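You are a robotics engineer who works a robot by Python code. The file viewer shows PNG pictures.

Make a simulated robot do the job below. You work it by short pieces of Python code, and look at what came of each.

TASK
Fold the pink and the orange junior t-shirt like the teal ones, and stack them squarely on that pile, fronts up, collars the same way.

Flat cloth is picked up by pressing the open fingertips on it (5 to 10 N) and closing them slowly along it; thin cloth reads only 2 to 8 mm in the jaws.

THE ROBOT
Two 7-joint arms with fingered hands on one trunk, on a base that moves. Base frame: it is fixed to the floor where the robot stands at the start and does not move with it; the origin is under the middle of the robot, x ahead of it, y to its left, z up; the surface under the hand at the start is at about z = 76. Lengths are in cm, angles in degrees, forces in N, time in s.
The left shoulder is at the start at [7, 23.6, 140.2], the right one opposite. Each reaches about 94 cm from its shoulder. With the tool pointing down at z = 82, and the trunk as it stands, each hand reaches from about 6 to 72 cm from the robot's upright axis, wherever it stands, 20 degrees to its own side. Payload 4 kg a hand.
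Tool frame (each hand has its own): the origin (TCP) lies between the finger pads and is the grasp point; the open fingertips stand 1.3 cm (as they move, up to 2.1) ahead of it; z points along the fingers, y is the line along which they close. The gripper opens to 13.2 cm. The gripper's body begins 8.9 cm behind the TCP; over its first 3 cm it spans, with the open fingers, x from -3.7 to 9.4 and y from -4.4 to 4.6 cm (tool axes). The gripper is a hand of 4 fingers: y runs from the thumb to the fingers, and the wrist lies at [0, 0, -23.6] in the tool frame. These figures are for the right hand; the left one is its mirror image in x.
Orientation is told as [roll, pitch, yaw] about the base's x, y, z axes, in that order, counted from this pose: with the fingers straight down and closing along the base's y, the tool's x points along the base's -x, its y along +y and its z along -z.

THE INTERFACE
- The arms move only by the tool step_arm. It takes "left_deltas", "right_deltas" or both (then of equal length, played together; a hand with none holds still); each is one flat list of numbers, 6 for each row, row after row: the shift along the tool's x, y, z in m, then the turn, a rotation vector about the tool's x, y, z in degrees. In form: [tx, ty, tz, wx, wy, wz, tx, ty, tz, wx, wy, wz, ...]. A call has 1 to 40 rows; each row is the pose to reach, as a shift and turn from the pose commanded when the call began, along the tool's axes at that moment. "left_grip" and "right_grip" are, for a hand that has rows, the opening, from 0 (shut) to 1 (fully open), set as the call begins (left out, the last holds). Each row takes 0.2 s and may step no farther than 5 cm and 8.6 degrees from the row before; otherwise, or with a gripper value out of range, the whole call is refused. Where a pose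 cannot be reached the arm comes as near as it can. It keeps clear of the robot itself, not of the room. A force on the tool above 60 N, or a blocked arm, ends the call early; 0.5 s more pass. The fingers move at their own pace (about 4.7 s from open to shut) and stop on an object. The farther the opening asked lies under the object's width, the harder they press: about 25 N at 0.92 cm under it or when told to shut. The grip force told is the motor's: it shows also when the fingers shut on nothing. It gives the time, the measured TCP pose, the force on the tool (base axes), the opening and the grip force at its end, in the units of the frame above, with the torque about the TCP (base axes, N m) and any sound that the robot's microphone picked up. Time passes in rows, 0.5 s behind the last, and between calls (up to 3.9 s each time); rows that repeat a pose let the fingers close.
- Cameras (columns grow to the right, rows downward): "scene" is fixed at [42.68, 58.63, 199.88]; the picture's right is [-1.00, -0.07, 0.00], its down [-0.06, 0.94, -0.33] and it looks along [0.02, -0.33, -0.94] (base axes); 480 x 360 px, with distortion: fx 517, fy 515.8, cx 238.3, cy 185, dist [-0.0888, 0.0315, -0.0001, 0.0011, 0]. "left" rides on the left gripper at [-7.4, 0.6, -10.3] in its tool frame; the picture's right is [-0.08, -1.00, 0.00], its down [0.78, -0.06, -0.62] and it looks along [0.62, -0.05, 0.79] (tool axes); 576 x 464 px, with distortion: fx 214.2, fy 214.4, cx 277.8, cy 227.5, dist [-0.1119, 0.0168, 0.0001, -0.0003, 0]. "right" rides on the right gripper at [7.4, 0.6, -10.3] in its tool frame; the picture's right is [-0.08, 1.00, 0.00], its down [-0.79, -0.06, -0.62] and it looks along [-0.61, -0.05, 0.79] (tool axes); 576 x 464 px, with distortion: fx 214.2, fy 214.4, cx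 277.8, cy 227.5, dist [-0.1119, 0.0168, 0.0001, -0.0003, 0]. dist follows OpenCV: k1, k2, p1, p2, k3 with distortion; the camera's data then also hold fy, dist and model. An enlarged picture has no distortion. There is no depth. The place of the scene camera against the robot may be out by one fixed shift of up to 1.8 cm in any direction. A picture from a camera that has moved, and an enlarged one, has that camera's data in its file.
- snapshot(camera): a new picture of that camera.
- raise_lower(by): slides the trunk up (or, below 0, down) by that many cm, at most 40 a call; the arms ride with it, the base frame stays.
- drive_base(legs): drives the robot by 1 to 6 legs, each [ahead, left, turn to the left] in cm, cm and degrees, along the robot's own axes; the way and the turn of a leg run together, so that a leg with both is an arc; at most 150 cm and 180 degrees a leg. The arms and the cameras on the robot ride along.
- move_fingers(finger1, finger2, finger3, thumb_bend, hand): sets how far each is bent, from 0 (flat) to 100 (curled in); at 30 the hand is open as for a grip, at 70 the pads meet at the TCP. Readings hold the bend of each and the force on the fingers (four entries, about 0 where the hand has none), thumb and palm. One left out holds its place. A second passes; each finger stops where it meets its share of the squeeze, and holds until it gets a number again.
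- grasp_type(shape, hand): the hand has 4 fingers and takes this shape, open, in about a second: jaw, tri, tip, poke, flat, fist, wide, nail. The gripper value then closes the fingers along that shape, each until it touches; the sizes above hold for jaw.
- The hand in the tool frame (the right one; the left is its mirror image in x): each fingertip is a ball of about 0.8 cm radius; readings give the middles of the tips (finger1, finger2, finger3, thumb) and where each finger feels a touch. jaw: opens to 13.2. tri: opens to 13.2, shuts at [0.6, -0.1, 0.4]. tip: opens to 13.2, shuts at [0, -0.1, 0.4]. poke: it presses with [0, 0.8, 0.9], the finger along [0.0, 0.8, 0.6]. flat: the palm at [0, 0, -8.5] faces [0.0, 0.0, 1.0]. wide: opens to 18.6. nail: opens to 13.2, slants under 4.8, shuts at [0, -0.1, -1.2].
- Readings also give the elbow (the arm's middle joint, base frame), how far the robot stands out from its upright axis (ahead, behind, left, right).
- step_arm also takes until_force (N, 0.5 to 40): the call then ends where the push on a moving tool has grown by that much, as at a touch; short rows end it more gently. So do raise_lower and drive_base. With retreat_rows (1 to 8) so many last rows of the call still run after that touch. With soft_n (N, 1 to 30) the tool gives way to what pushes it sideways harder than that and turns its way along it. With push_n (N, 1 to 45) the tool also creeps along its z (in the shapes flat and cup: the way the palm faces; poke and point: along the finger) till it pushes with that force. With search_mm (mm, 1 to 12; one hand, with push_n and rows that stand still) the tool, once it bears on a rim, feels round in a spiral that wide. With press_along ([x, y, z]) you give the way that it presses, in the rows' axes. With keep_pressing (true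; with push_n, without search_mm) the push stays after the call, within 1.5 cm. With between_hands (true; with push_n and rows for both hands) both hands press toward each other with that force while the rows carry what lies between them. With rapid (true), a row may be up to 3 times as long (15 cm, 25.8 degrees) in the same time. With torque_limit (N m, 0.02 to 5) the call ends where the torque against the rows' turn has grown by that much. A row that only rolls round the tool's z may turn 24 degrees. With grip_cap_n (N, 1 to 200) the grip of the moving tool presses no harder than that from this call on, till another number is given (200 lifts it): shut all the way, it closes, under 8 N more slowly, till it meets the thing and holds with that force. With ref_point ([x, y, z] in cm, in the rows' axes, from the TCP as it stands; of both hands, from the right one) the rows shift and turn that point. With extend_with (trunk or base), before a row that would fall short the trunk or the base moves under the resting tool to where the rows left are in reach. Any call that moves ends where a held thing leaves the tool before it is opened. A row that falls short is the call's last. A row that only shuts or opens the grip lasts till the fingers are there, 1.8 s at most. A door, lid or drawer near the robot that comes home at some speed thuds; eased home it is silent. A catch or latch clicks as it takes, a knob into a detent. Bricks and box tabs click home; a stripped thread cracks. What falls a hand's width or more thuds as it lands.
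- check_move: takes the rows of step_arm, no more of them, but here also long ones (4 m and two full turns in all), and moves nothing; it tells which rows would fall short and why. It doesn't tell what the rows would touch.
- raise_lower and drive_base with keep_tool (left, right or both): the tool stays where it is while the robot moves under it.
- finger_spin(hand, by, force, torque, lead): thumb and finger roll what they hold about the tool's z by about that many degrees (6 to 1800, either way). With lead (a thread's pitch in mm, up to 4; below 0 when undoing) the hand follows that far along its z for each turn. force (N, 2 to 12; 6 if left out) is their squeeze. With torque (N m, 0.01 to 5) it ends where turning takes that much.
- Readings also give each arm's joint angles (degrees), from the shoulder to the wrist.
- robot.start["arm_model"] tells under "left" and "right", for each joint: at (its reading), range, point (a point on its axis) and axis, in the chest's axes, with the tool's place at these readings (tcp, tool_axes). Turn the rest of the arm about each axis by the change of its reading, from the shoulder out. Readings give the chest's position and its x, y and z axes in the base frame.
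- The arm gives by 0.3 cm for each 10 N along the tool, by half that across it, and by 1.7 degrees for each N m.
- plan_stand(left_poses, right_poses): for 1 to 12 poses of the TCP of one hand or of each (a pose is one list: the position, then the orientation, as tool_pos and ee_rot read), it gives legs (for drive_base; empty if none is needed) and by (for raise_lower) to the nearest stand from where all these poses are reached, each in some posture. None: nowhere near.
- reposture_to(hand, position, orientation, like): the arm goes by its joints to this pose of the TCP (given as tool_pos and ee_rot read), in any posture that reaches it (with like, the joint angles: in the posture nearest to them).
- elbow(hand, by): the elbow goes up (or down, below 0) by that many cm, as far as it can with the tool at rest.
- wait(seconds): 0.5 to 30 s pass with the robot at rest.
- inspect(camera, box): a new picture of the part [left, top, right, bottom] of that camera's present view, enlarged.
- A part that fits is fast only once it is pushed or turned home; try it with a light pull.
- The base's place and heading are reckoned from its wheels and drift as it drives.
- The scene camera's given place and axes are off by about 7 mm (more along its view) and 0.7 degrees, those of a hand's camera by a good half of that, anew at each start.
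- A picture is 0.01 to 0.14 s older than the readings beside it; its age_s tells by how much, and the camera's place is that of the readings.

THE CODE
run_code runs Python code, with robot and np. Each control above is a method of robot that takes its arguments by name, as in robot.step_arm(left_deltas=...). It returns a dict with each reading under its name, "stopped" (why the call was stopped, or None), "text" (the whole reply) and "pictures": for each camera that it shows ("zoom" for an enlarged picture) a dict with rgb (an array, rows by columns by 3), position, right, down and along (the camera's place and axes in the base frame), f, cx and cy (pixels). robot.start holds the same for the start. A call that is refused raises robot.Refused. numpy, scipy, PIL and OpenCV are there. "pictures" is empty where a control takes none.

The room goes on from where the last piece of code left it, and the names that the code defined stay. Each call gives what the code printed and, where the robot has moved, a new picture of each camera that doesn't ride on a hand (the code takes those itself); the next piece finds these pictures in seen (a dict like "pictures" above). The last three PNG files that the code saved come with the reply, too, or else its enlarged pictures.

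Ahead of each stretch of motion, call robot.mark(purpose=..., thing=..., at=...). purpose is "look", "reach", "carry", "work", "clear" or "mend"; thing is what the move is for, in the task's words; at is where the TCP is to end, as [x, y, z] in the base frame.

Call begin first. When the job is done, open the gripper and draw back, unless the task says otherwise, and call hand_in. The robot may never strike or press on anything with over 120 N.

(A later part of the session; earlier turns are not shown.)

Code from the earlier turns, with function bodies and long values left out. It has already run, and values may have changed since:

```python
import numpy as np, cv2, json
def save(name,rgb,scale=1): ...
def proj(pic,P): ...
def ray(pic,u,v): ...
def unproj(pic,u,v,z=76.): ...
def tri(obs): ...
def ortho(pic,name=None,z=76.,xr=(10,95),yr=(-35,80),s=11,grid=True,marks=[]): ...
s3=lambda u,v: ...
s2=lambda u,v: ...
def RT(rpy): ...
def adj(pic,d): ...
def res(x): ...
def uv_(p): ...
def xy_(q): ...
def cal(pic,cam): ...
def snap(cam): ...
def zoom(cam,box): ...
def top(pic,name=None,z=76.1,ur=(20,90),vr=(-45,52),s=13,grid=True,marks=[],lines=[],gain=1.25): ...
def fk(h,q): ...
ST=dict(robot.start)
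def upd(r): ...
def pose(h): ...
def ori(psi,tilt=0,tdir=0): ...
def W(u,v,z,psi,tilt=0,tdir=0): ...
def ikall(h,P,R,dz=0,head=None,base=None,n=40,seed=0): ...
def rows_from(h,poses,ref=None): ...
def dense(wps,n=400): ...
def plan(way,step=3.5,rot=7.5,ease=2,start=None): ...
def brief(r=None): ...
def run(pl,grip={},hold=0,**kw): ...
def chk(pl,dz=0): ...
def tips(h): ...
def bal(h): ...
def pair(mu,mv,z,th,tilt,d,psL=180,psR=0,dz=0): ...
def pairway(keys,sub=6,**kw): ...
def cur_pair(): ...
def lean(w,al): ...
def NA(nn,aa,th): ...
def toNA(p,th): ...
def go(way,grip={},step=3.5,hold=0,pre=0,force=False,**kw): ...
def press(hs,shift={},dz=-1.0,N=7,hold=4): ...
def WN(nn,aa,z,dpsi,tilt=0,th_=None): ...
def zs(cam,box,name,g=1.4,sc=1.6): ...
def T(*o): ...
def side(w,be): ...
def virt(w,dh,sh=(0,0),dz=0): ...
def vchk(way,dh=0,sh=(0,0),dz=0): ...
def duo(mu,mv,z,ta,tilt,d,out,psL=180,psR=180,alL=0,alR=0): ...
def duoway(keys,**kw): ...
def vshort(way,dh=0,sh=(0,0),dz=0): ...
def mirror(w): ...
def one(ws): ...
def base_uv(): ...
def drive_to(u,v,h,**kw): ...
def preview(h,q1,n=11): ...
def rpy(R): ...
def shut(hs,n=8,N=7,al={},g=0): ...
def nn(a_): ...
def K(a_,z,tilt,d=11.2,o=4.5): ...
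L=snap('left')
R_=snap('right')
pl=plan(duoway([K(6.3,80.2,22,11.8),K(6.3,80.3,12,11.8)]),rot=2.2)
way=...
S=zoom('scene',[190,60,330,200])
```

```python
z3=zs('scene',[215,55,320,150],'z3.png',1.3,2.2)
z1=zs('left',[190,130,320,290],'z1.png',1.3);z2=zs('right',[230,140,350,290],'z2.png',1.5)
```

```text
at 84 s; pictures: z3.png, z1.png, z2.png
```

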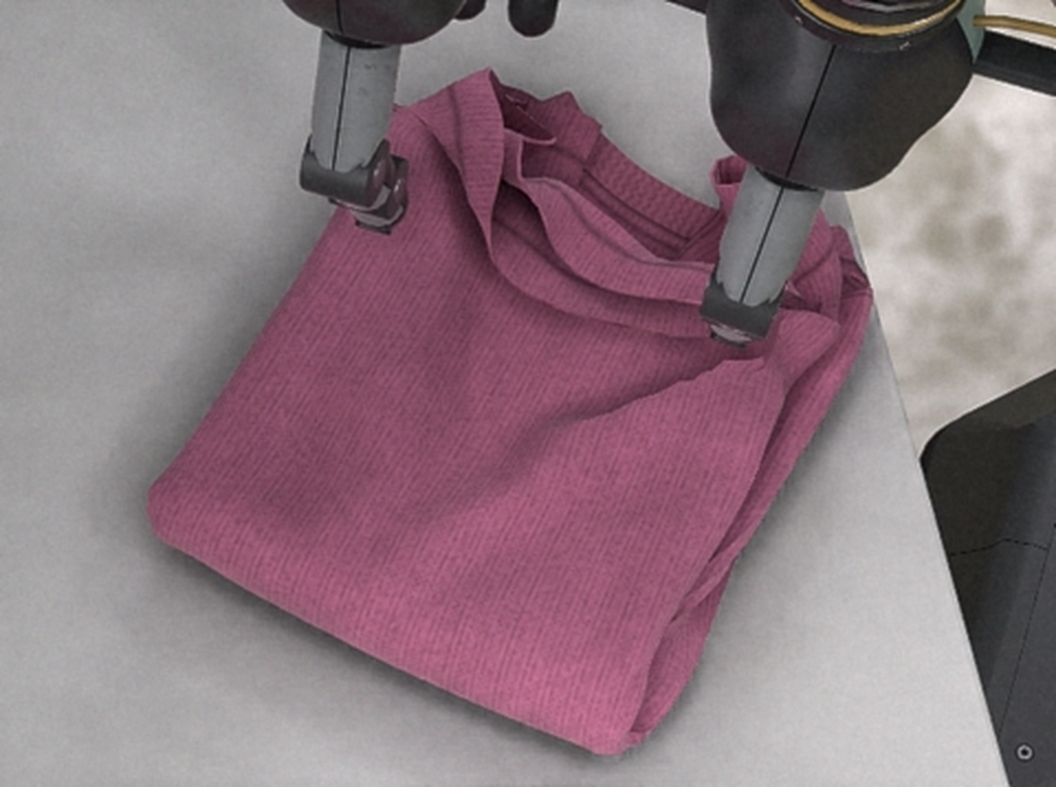

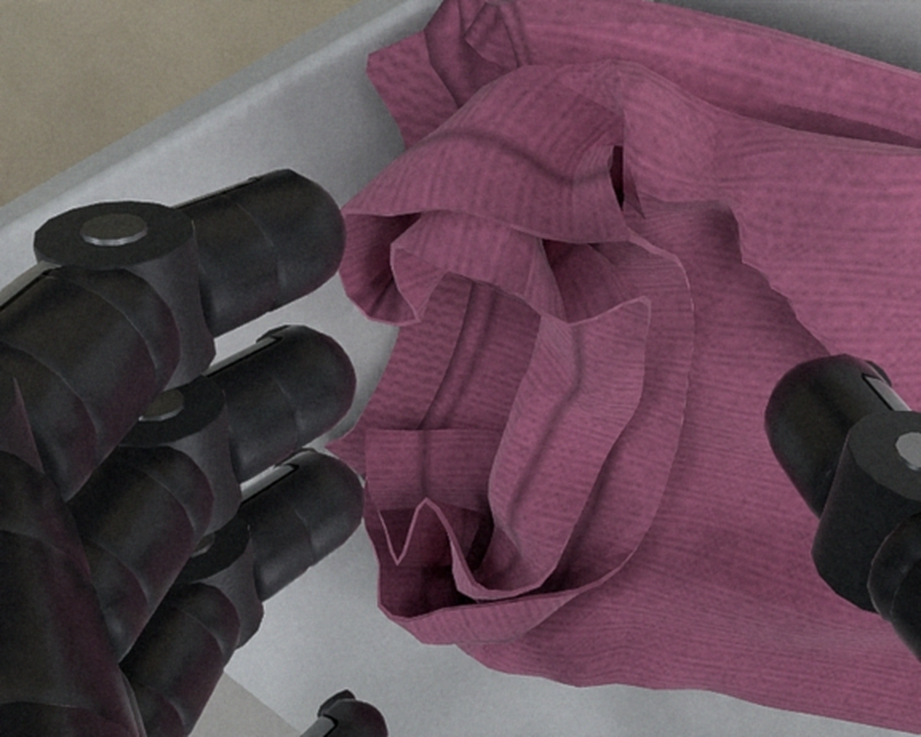

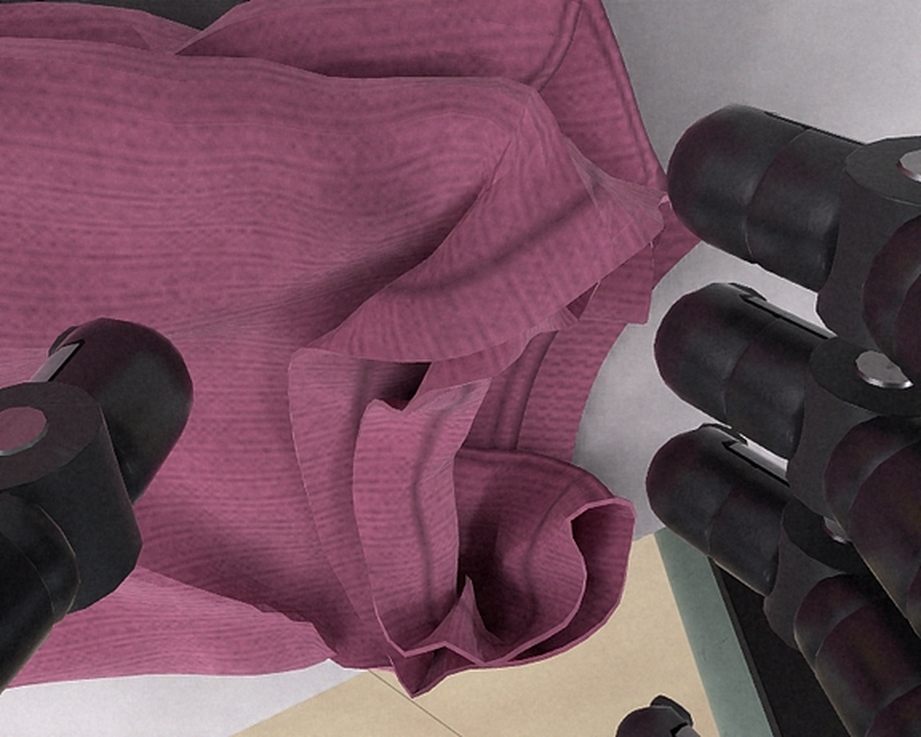

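```python
th=-39.5
print('outer edge R',T((z3,2.2,492,260),(z2,1.6,290,352)))
print('outer edge R',T((z3,2.2,492,260),(z2,1.6,290,352),(z1,1.6,635,555)))
print('corner R',T((z3,2.2,490,68),(z2,1.6,663,215),(z1,1.6,400,622)))
print('inner L',T((z1,1.6,650,298),(z2,1.6,402,657)))
print('outer L',T((z1,1.6,632,236),(z2,1.6,415,696)))
print('collar R',T((z3,2.2,570,91),(z1,1.6,330,447)))
print('collar L',T((z3,2.2,843,227),(z1,1.6,369,58)))
L=snap('left');R_=snap('right')
za=zoom('left',[150,110,480,330]);zb=zoom('right',[80,110,420,330])
print('fold near corner',T((z3,2.2,600,750),(za,1.6,840,290)))
print('fold far corner',T((z3,2.2,150,505),(zb,1.6,33,185)))
print('ridge end',T((z3,2.2,722,358),(za,1.6,436,254)))
```

```text
outer edge R (array([ 37.76, -21.68,  78.41]), array([42.93,  7.29]), array([0.08, 0.08]))
outer edge R (array([ 37.9 , -21.66,  78.69]), array([43.03,  7.39]), array([0.19, 0.15, 0.16]))
corner R (array([ 36.86, -28.19,  79.45]), array([46.37,  1.69]), array([0.42, 0.59, 0.64]))
inner L (array([ 30.59, -18.43,  80.1 ]), array([35.33,  5.23]), array([0.4, 0.4]))
outer L (array([ 29.34, -18.06,  80.33]), array([34.12,  4.73]), array([0.26, 0.26]))
collar R (array([ 33.6 , -28.23,  76.59]), array([43.88, -0.42]), array([0.17, 0.17]))
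collar L (array([ 25.98, -21.41,  77.04]), array([33.67,  0.01]), array([0.03, 0.03]))
fold near corner (array([37.93, -4.74, 77.62]), array([32.28, 20.47]), array([0.12, 0.12]))
fold far corner (array([ 50.27, -15.34,  78.35]), array([48.55, 20.14]), array([0.2, 0.2]))
ridge end (array([ 31.04, -16.68,  78.1 ]), array([34.56,  6.88]), array([0.32, 0.32]))
at 84 s; pictures: 273_zoom.png, 274_zoom.png
```

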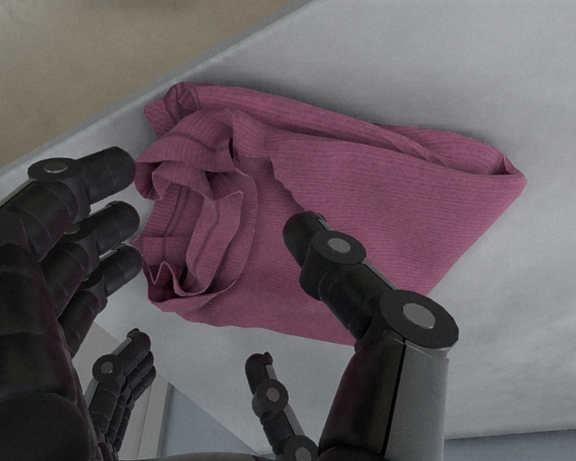

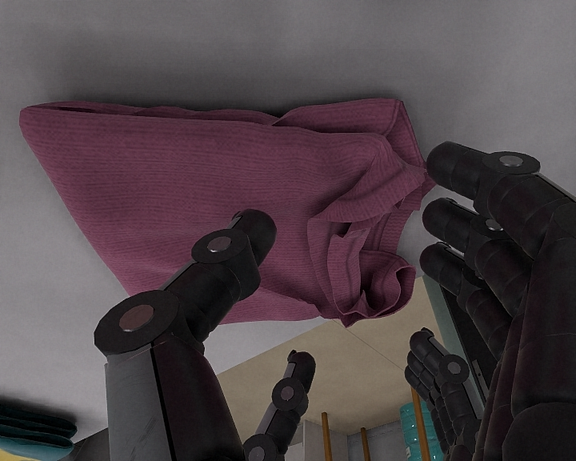

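```python
ta=th+90
def D1(h,n_,a_,z,tilt,o=4.5): return duo(*NA(n_,a_,th),z,ta,tilt,0,o)[h]
robot.mark(purpose='reach',thing='pink t-shirt',at=list(D1('left',34.4,18.7,78.2,-13)[0]))
way=dict(left=[D1('left',34.4,12,85,-8),D1('left',34.3,19.1,80.4,-13)],right=[D1('right',43,3,84,-4),D1('right',40.3,6,81.5,-6,2)])
t=vshort(way);print(t)
if t=='OK':
    upd(robot.move_fingers(finger1=69,finger2=69,finger3=69,hand='left'));print(ST['left_bend'])
    r=go(way);print(ST['left_bend'],ST['left_fingertips'])
L=snap('left');R_=snap('right');save('l.png',L['rgb'],1.5)
top(L,'l2.png',ur=(22,55),vr=(-32,2),s=25,marks=tips('left'),z=77.6)
top(R_,'r.png',ur=(22,55),vr=(-32,2),s=25,marks=tips('right'),gain=1.5,z=78);
```

```text
OK
[68.0, 68.0, 68.0, 52.0]
left uvz [38.69 -6.96 80.5 ] psi -130 z-axis [-0.07 -0.22 -0.97] F [-1.0, 0.2, 0.8] w 3.9 gf 0.1 ff [0.0, 0.0, 0.0, 0.0, 0.0, 0.0] 
    q [94.1, 10.9, -118.5, 88.6, -53.1, 14.4, 22.9] elb [ 23.  18. 124.]
right uvz [ 34.88 -20.95  81.48] psi -130 z-axis [-0.1  -0.05 -0.99] F [-0.1, -0.2, -0.2] w 5.93 gf 0.1 ff [0.0, 0.1, 0.0, 0.1, 0.1, 0.0] 
    q [94.0, 29.9, -115.0, 113.6, -69.5, -0.1, -41.1] elb [ 40. -45. 124.]
t 86.8 stopped None base [-3.05, -21.5, 32.3] chest z 123.1
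[69.0, 69.0, 69.0, 52.0] [[-2.31, 0.96, 0.54], [0.03, 1.0, 0.55], [2.26, 0.98, 0.43], [0.02, -3.88, 0.32]]
at 87 s; pictures: scene, l.png, l2.png, r.png
```

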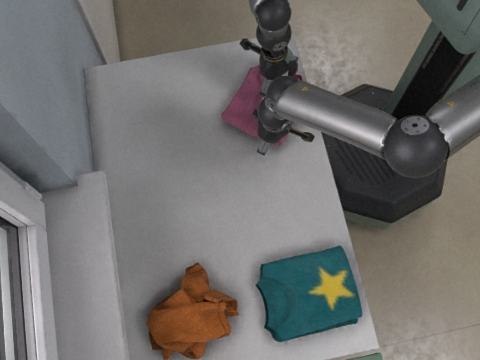

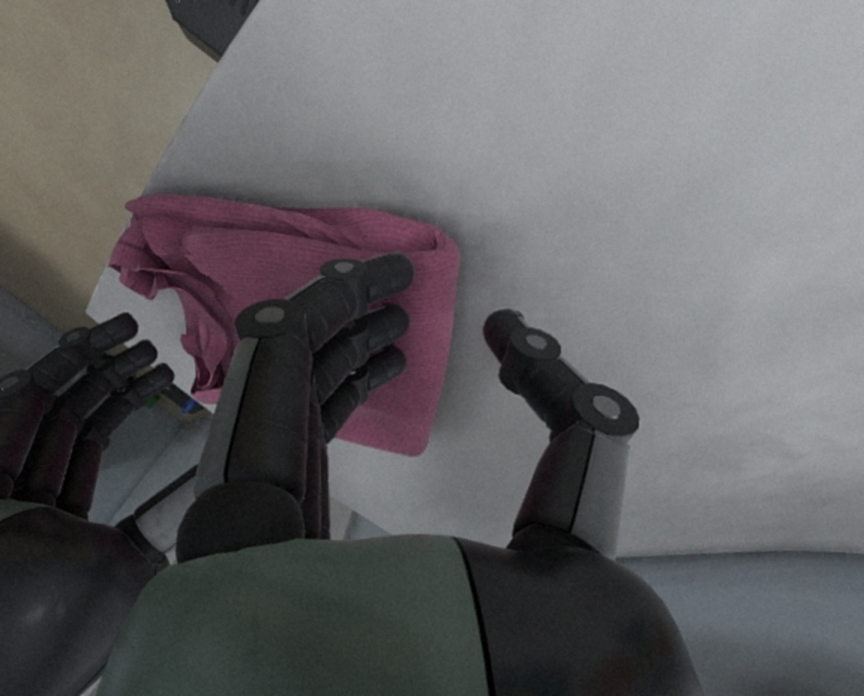

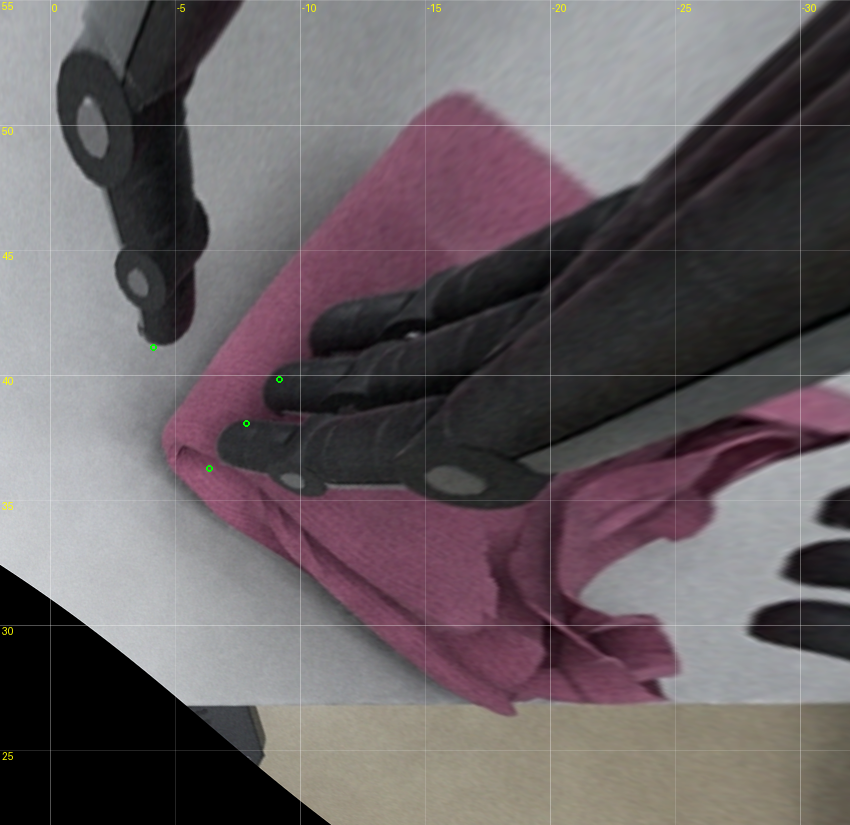

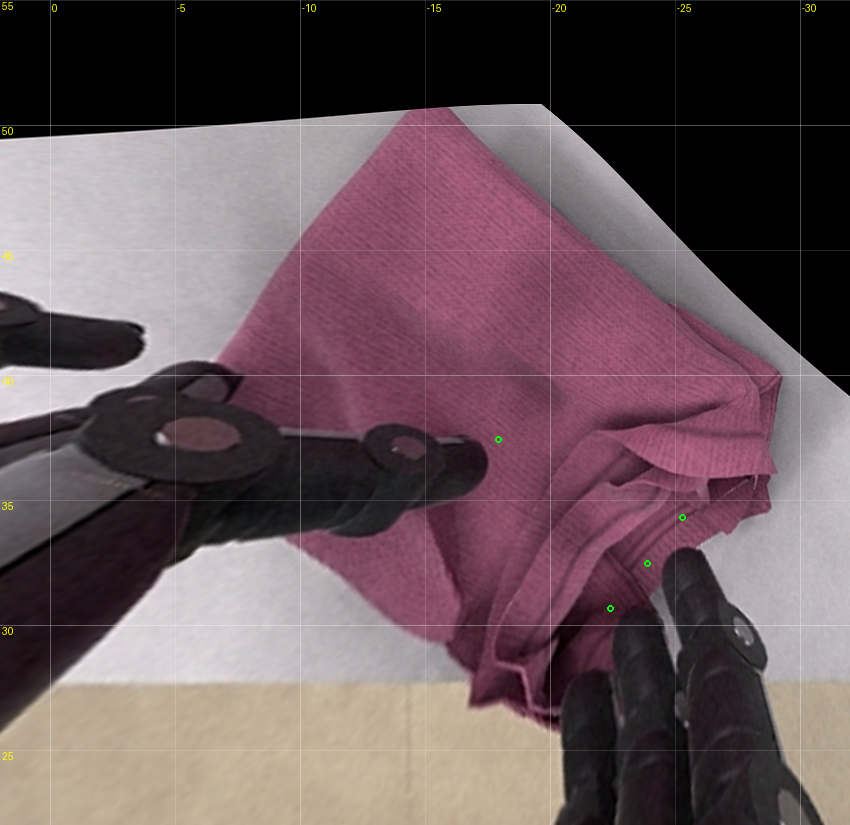

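```python
robot.mark(purpose='mend',thing='pink t-shirt',at=list(D1('right',40,-3.5,79,-6)[0]))
P,R=pose('left');pl=dict(left=[(P+R[:,2]*.9,R),(P+R[:,2]*1.6,R)])
r=run(pl,hold=6,push_n=6,keep_pressing=True);print(ST['left_tool_pos'],ST['left_contact_force'],bal('left'),[t.round(1) for t in tips('left')])
way=dict(right=[D1('right',40.3,5.8,79.4,-6,2),D1('right',40.2,4,79.1,-6,2),D1('right',40,0,79.0,-6,2),D1('right',39.8,-3.8,78.7,-6,2)])
r=go(way,step=1.2)
L=snap('left');R_=snap('right');save('l.png',L['rgb'],1.5);save('r.png',np.clip(R_['rgb']*1.4,0,255).astype(np.uint8),1.5)
z3=zs('scene',[215,55,320,150],'z3.png',1.3,2.2)
```

```text
[39.09, 2.66, 78.14] [-1.4, 0.6, 4.7] [ 3.46 -3.63] [array([36. , -7. , 77.6]), array([37.8, -8.4, 77.8]), array([39.6, -9.8, 78.1]), array([40.9, -4.7, 77. ])]
left uvz [38.48 -7.59 78.14] psi -130 z-axis [-0.07 -0.21 -0.97] F [-1.3, 0.8, 4.9] w 3.85 gf 2.2 ff [0.0, 0.0, 0.0, 0.1, 4.5, 0.0] 
    q [91.5, 9.4, -119.3, 86.6, -52.0, 12.5, 22.4] elb [ 23.  18. 123.]
right uvz [ 28.4  -28.32  78.74] psi -130 z-axis [-0.09 -0.06 -0.99] F [-0.2, 0.5, 0.1] w 5.93 gf 0.1 ff [0.0, 0.0, 0.0, 0.0, 0.0, 0.0] 
    q [90.2, 39.5, -119.4, 128.1, -68.5, -11.9, -37.4] elb [ 38. -51. 122.]
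t 92.1 stopped None base [-3.05, -21.5, 32.3] chest z 123.09
at 92 s; pictures: scene, l.png, r.png, z3.png
```

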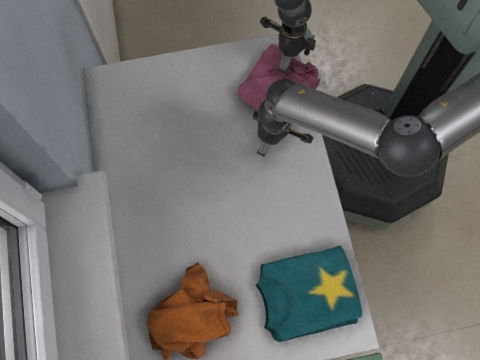

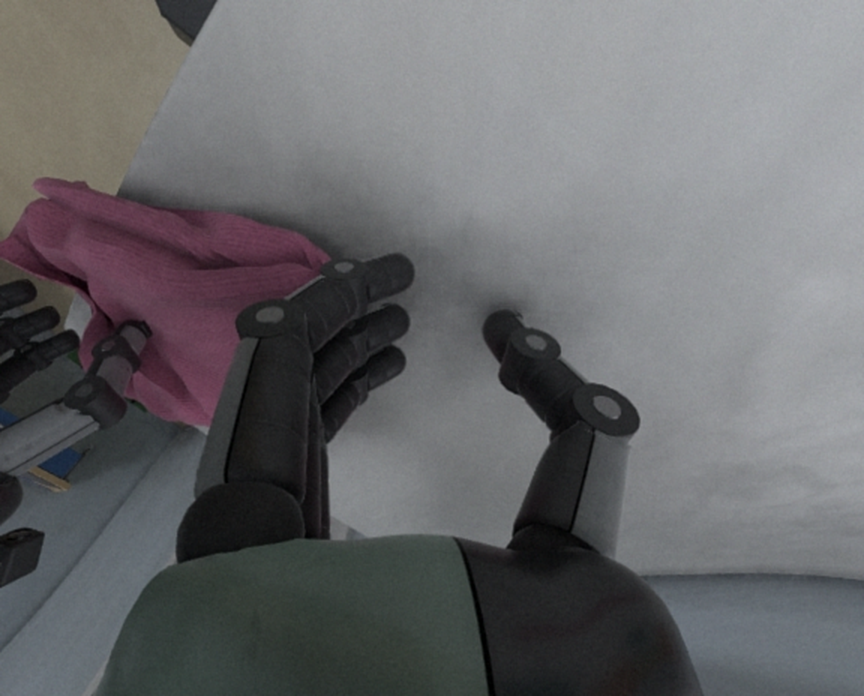

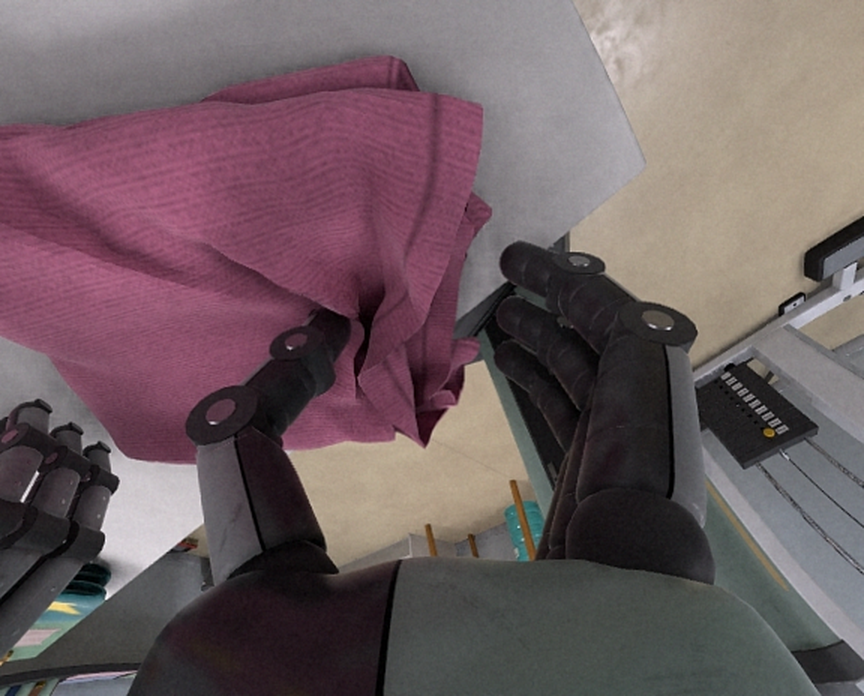

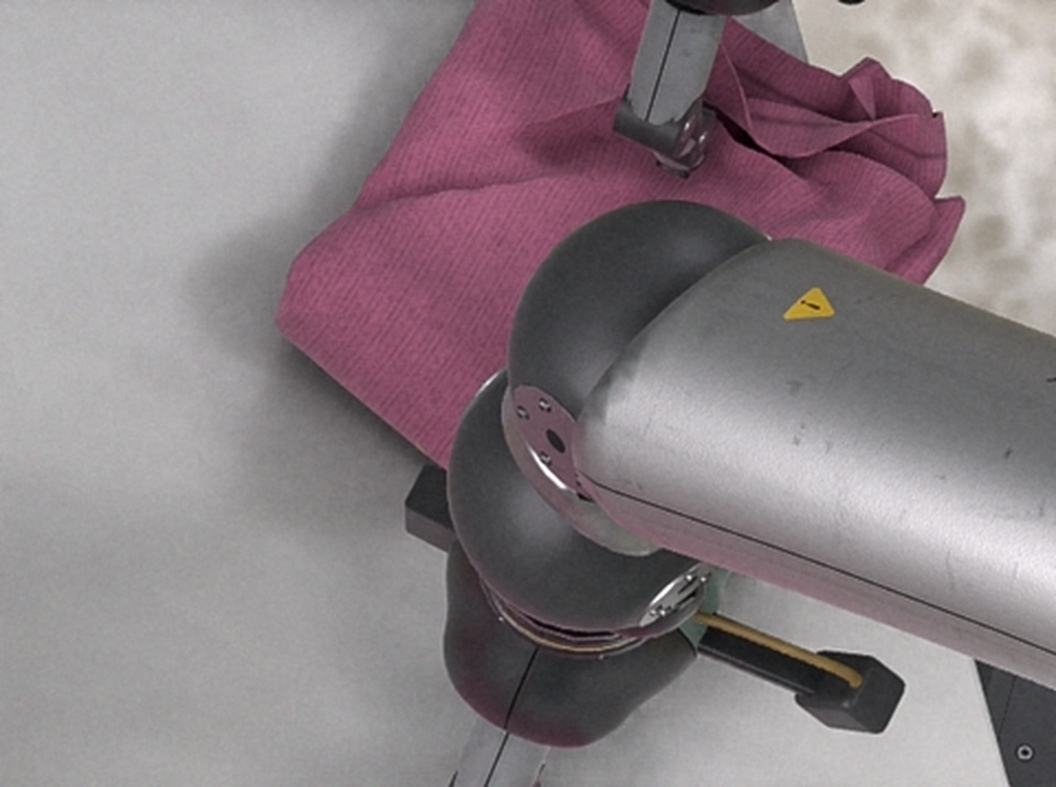

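```python
way=dict(left=[D1('left',34,18.5,80.5,-12),D1('left',33,15,86,-8)],right=[D1('right',39.8,-3.3,81.5,-5,2),D1('right',45.5,4,87,-2,4)])
robot.mark(purpose='mend',thing='pink t-shirt',at=list(way['right'][-1][0]))
r=go(way,step=2.5)
L=snap('left');R_=snap('right');save('l.png',L['rgb'],1.5);save('r.png',np.clip(R_['rgb']*1.4,0,255).astype(np.uint8),1.5)
z3=zs('scene',[225,30,335,130],'z3.png',1.3,2.2)
```

```text
left uvz [34.95 -9.38 85.77] psi -129 z-axis [-0.04 -0.17 -0.99] F [-0.6, 0.2, -0.1] w 3.9 gf 0.0 ff [0.0, 0.1, 0.1, 0.0, 0.1, 0.1] 
    q [99.0, 11.8, -113.0, 101.8, -58.9, 9.1, 33.7] elb [ 23.  19. 127.]
right uvz [ 37.61 -25.82  86.96] psi -129 z-axis [-0.08  0.01 -1.  ] F [-0.4, -0.1, -0.2] w 5.9 gf 0.0 ff [0.0, 0.0, 0.0, 0.0, 0.0, 0.1] 
    q [101.5, 42.8, -114.2, 120.0, -70.9, 3.6, -48.0] elb [ 37. -53. 127.]
t 94.3 stopped None base [-3.05, -21.5, 32.3] chest z 123.14
at 94 s; pictures: scene, l.png, r.png, z3.png
```

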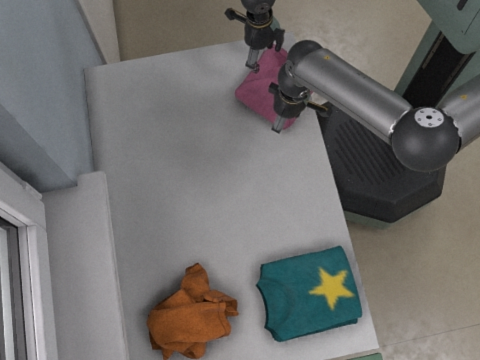

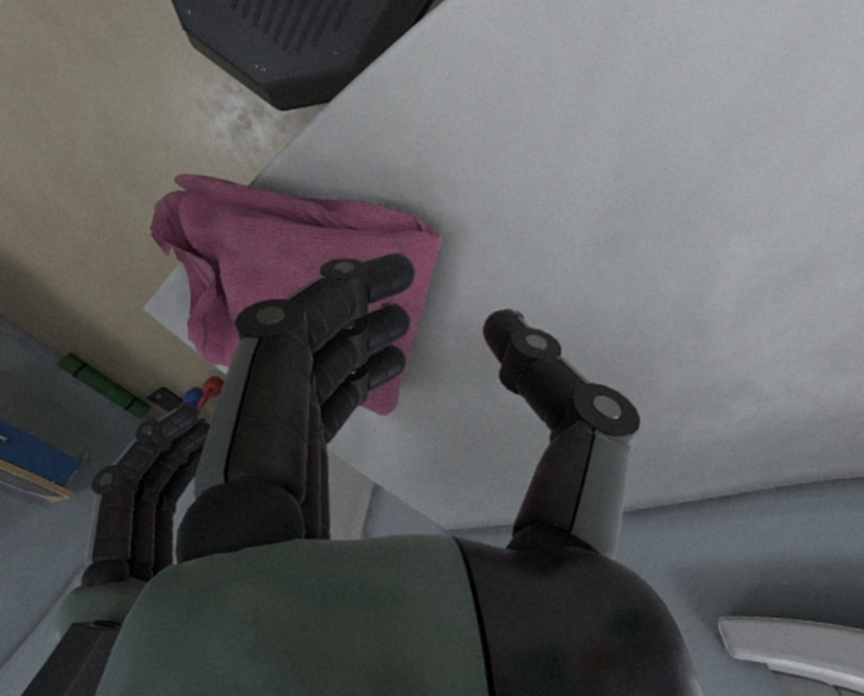

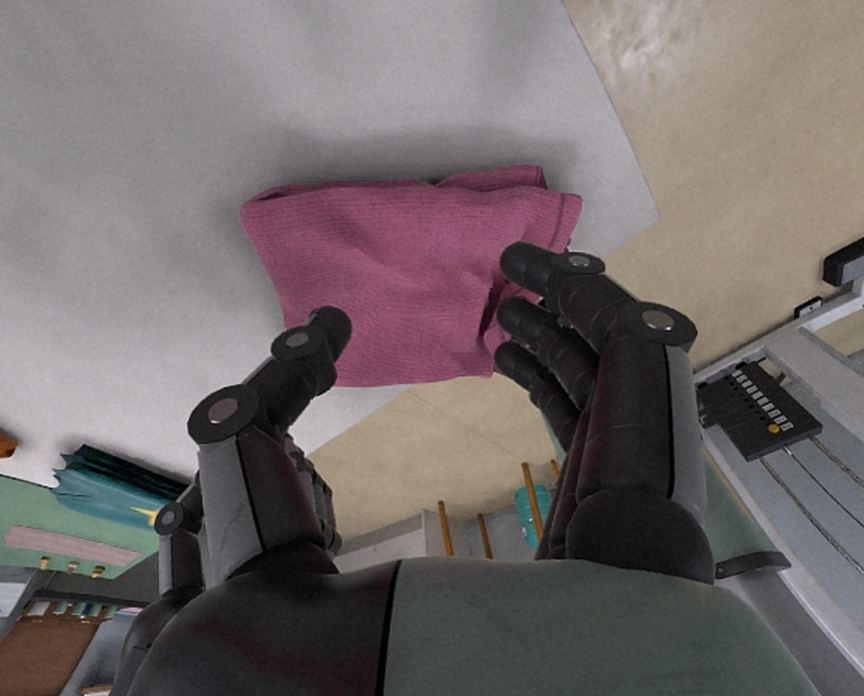

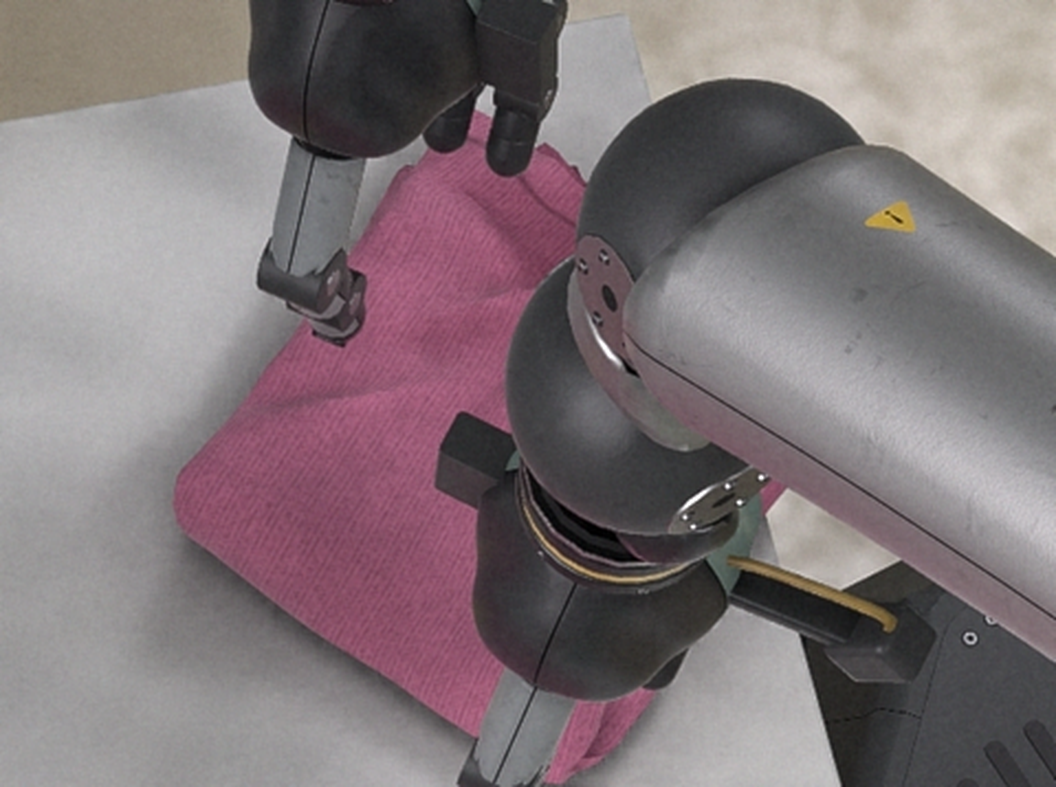

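```python
top(L,'l2.png',ur=(15,52),vr=(-40,-3),s=25,z=77.6)
top(R_,'r.png',ur=(15,52),vr=(-40,-3),s=25,gain=1.5,z=77.6)
z1=zs('left',[90,100,310,260],'z1.png',1.3)
print(T((z3,2.2,176,500),(R_,1.5,241,212),(L,1.5,388,414)))
print(T((z3,2.2,560,780),(L,1.5,441,238)))
```

```text
(array([ 45.69, -20.65,  79.42]), array([48.39, 13.13]), array([0.19, 0.15, 0.08]))
(array([34.9 , -8.59, 78.02]), array([32.39, 15.57]), array([0.03, 0.03]))
at 94 s; pictures: l2.png, r.png, z1.png
```

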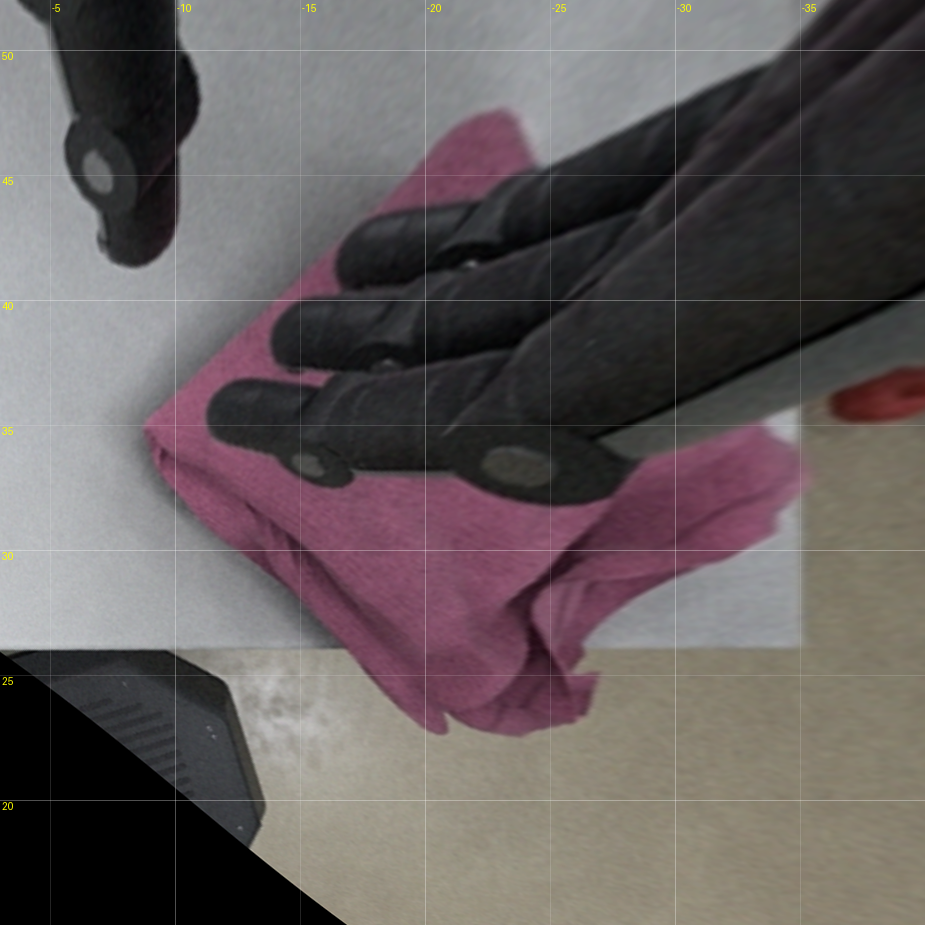

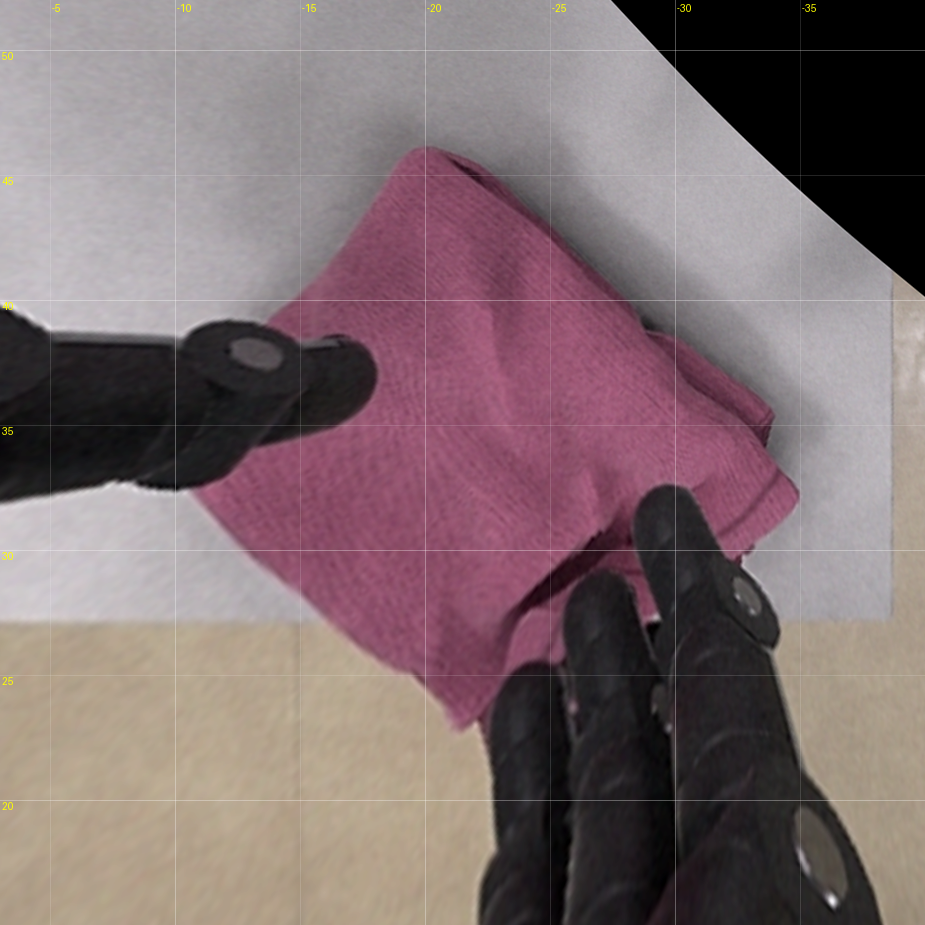

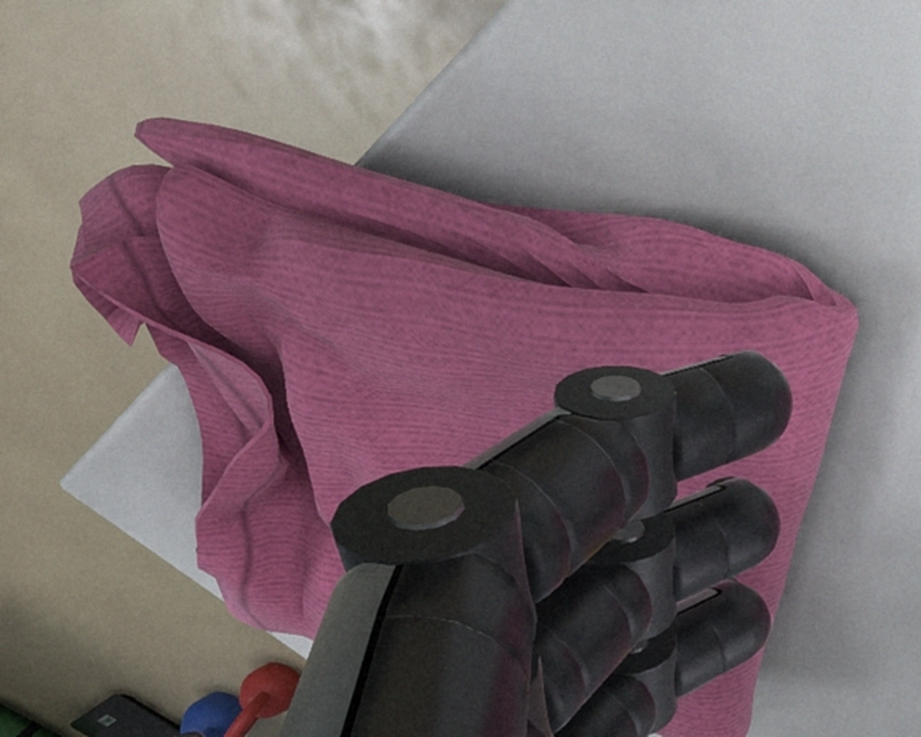

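```python
th=-46.;ta=th+90
way=dict(left=[D1('left',32.4,17.6,83,-5),D1('left',32.5,17.0,80.3,-3)],right=[D1('right',44.5,14,84.5,-3),D1('right',44.4,16.7,80.8,-3)])
t=vshort({h:w+[(w[-1][0]-[0,0,3],w[-1][1])] for h,w in way.items()});print(t)
robot.mark(purpose='reach',thing='pink t-shirt',at=list(D1('right',44.3,16.5,77.7,-3)[0]))
if t=='OK':
    upd(robot.move_fingers(finger1=69,finger2=69,finger3=69,hand='right'))
    r=go(way)
L=snap('left');R_=snap('right')
top(L,'l2.png',ur=(22,52),vr=(-30,0),s=25,marks=tips('left'),z=77.8)
top(R_,'r.png',ur=(22,52),vr=(-30,0),s=25,marks=tips('right'),gain=1.5,z=78.5);
```

```text
OK
left uvz [ 34.83 -11.51  80.31] psi -136 z-axis [ 0.02 -0.09 -1.  ] F [-0.3, -0.2, 0.1] w 3.9 gf 0.0 ff [0.1, 0.0, 0.0, 0.0, 0.0, 0.0] 
    q [95.7, 3.7, -118.1, 98.6, -56.6, 1.6, 31.0] elb [ 24.  14. 125.]
right uvz [ 42.91 -20.3   80.81] psi -136 z-axis [-0.09  0.02 -1.  ] F [-0.2, -0.1, 0.0] w 3.93 gf 0.0 ff [0.0, 0.0, 0.0, 0.1, 0.0, 0.1] 
    q [93.2, 31.9, -114.6, 99.9, -66.0, 4.0, -49.6] elb [ 39. -46. 124.]
t 97.1 stopped None base [-3.05, -21.5, 32.3] chest z 122.99
at 97 s; pictures: scene, l2.png, r.png
```

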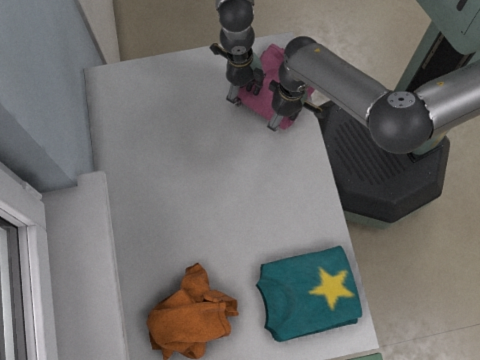

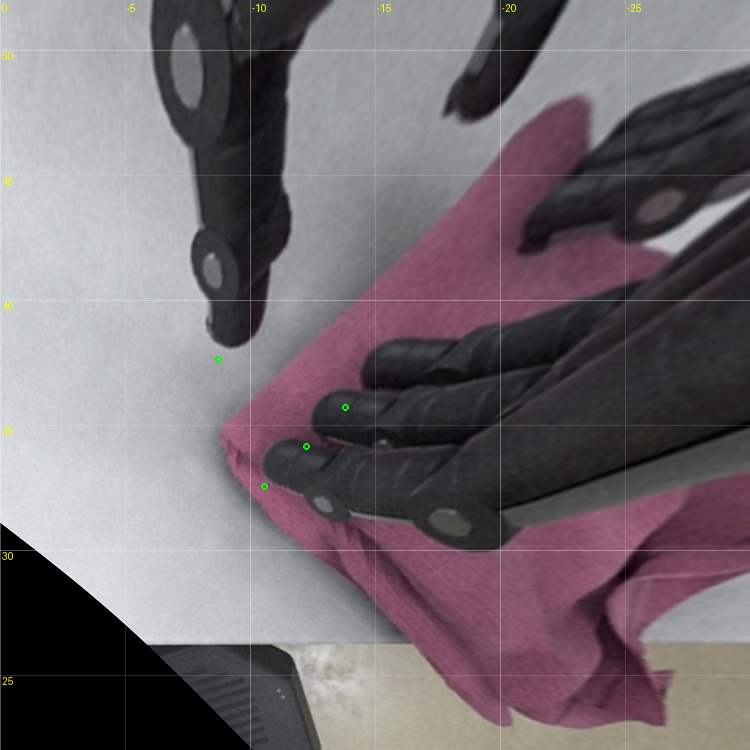

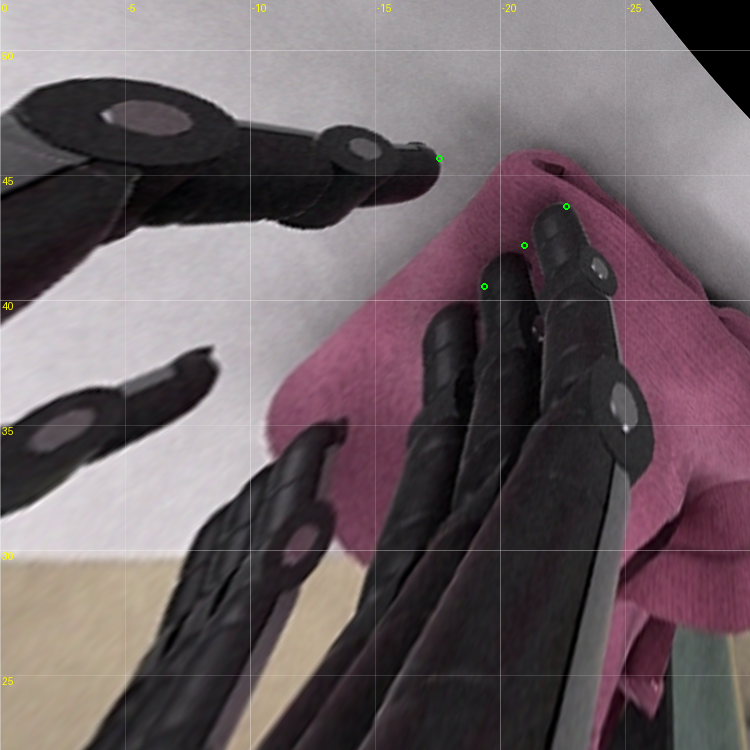

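```python
pl={}
for h,d,dz in(('left',NA(0,-.2,th),-2.0),('right',NA(.5,-.2,th),-2.5)):
    P,R=pose(h);d=xy_([*d,dz]);pl[h]=[(P+d*f,R) for f in(.35,.7,1)]
r=run(pl,hold=5,push_n=8)
for h in pl: print(h,ST[h+'_tool_pos'],ST[h+'_contact_force'],ST[h+'_finger forces'],bal(h),[t[2].round(2) for t in tips(h)])
z1=zs('left',[150,120,400,300],'z1.png',1.3);z2=zs('right',[170,120,420,300],'z2.png',1.5)
```

```text
left [36.53, -2.46, 77.77] [-1.8, -1.3, 8.1] [0.0, 0.1, 0.0, 0.0, 0.0, 0.1] [ 1.53 -0.15] [np.float64(77.1), np.float64(77.51), np.float64(77.52), np.float64(77.17)]
right [46.87, -8.89, 77.97] [-2.6, -0.2, 8.5] [0.0, 0.0, 0.1, 0.1, 0.0, 0.0] [1.17 0.5 ] [np.float64(77.35), np.float64(77.53), np.float64(77.76), np.float64(77.32)]
at 99 s; pictures: scene, z1.png, z2.png
```

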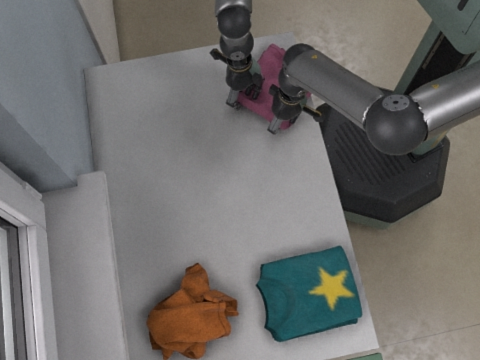

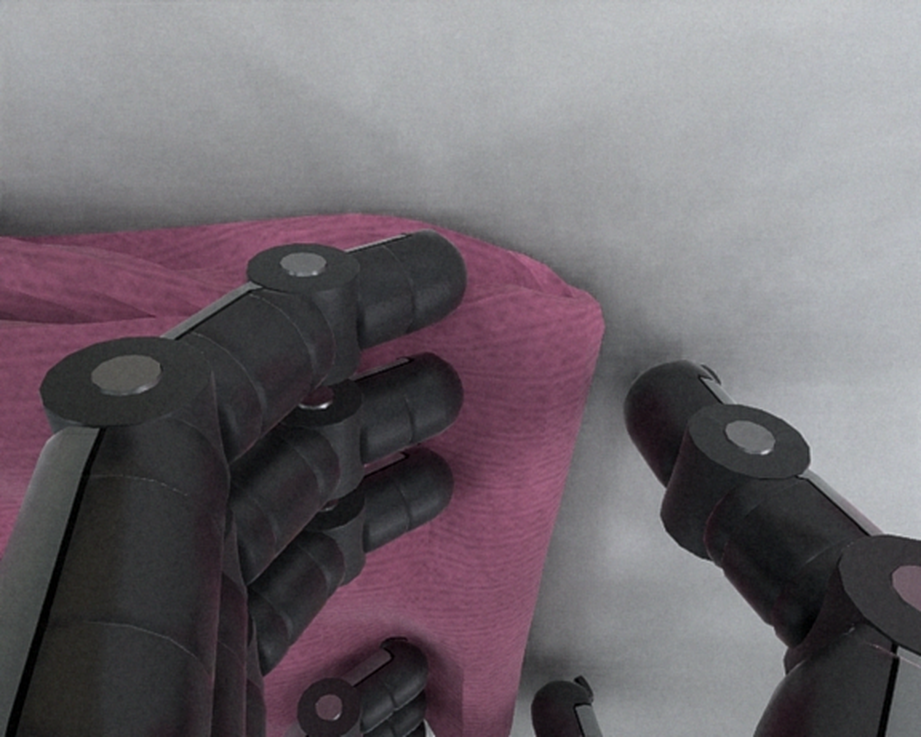

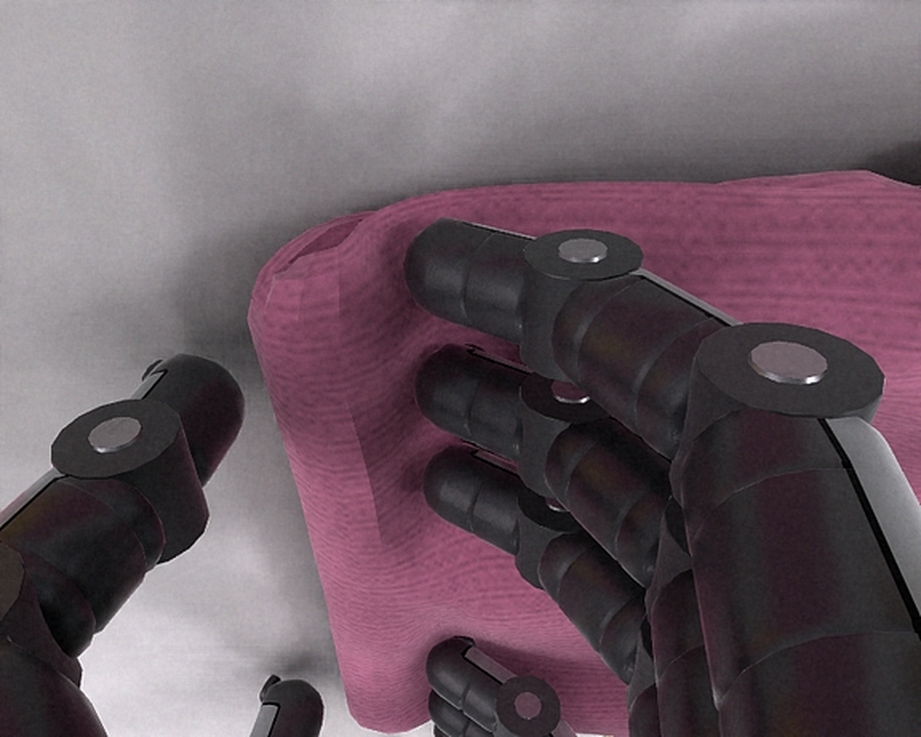

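```python
for h in('left','right'):
    upd(robot.move_fingers(thumb_bend=76,hand=h));print(h,ST[h+'_bend'],ST[h+'_finger_force'],ST[h+'_finger forces'],ST[h+'_grip_width'])
brief();print(ST['left_bend'],ST['right_bend'],ST['left_fingertips'],ST['right_fingertips'])
z1=zs('left',[150,120,400,300],'z1.png',1.3);z2=zs('right',[170,120,420,300],'z2.png',1.5)
```

```text
left [69.0, 67.0, 68.0, 69.0] 0.0 [0.1, 0.0, 0.0, 0.1, 0.0, 0.0] 1.46
right [68.0, 66.0, 68.0, 69.0] 0.0 [0.0, 0.0, 0.0, 0.1, 0.0, 0.1] 1.56
left uvz [ 34.79 -11.7   77.89] psi -136 z-axis [ 0.02 -0.09 -1.  ] F [-0.1, 1.1, 9.8] w 1.43 gf 0.0 ff [0.0, 0.1, 0.1, 0.1, 0.0, 0.1] 
    q [92.8, 2.9, -119.5, 96.1, -55.1, -0.2, 29.4] elb [ 25.  14. 123.]
right uvz [ 43.13 -20.56  78.05] psi -136 z-axis [-0.09  0.03 -1.  ] F [0.0, 1.5, 9.8] w 1.56 gf 0.0 ff [0.0, 0.0, 0.0, 0.1, 0.0, 0.1] 
    q [90.2, 31.3, -115.7, 97.0, -63.7, 2.2, -51.7] elb [ 39. -46. 122.]
t 101.3 stopped None base [-3.05, -21.5, 32.3] chest z 122.96
[69.0, 67.0, 68.0, 70.0] [68.0, 66.0, 68.0, 69.0] [[-2.31, 0.96, 0.54], [-0.02, 1.28, 0.47], [2.26, 1.15, 0.54], [-0.01, -0.82, 0.2]] [[2.31, 1.09, 0.6], [-0.03, 1.28, 0.59], [-2.28, 1.15, 0.6], [0.0, -0.94, 0.27]]
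at 101 s; pictures: scene, z1.png, z2.png
```

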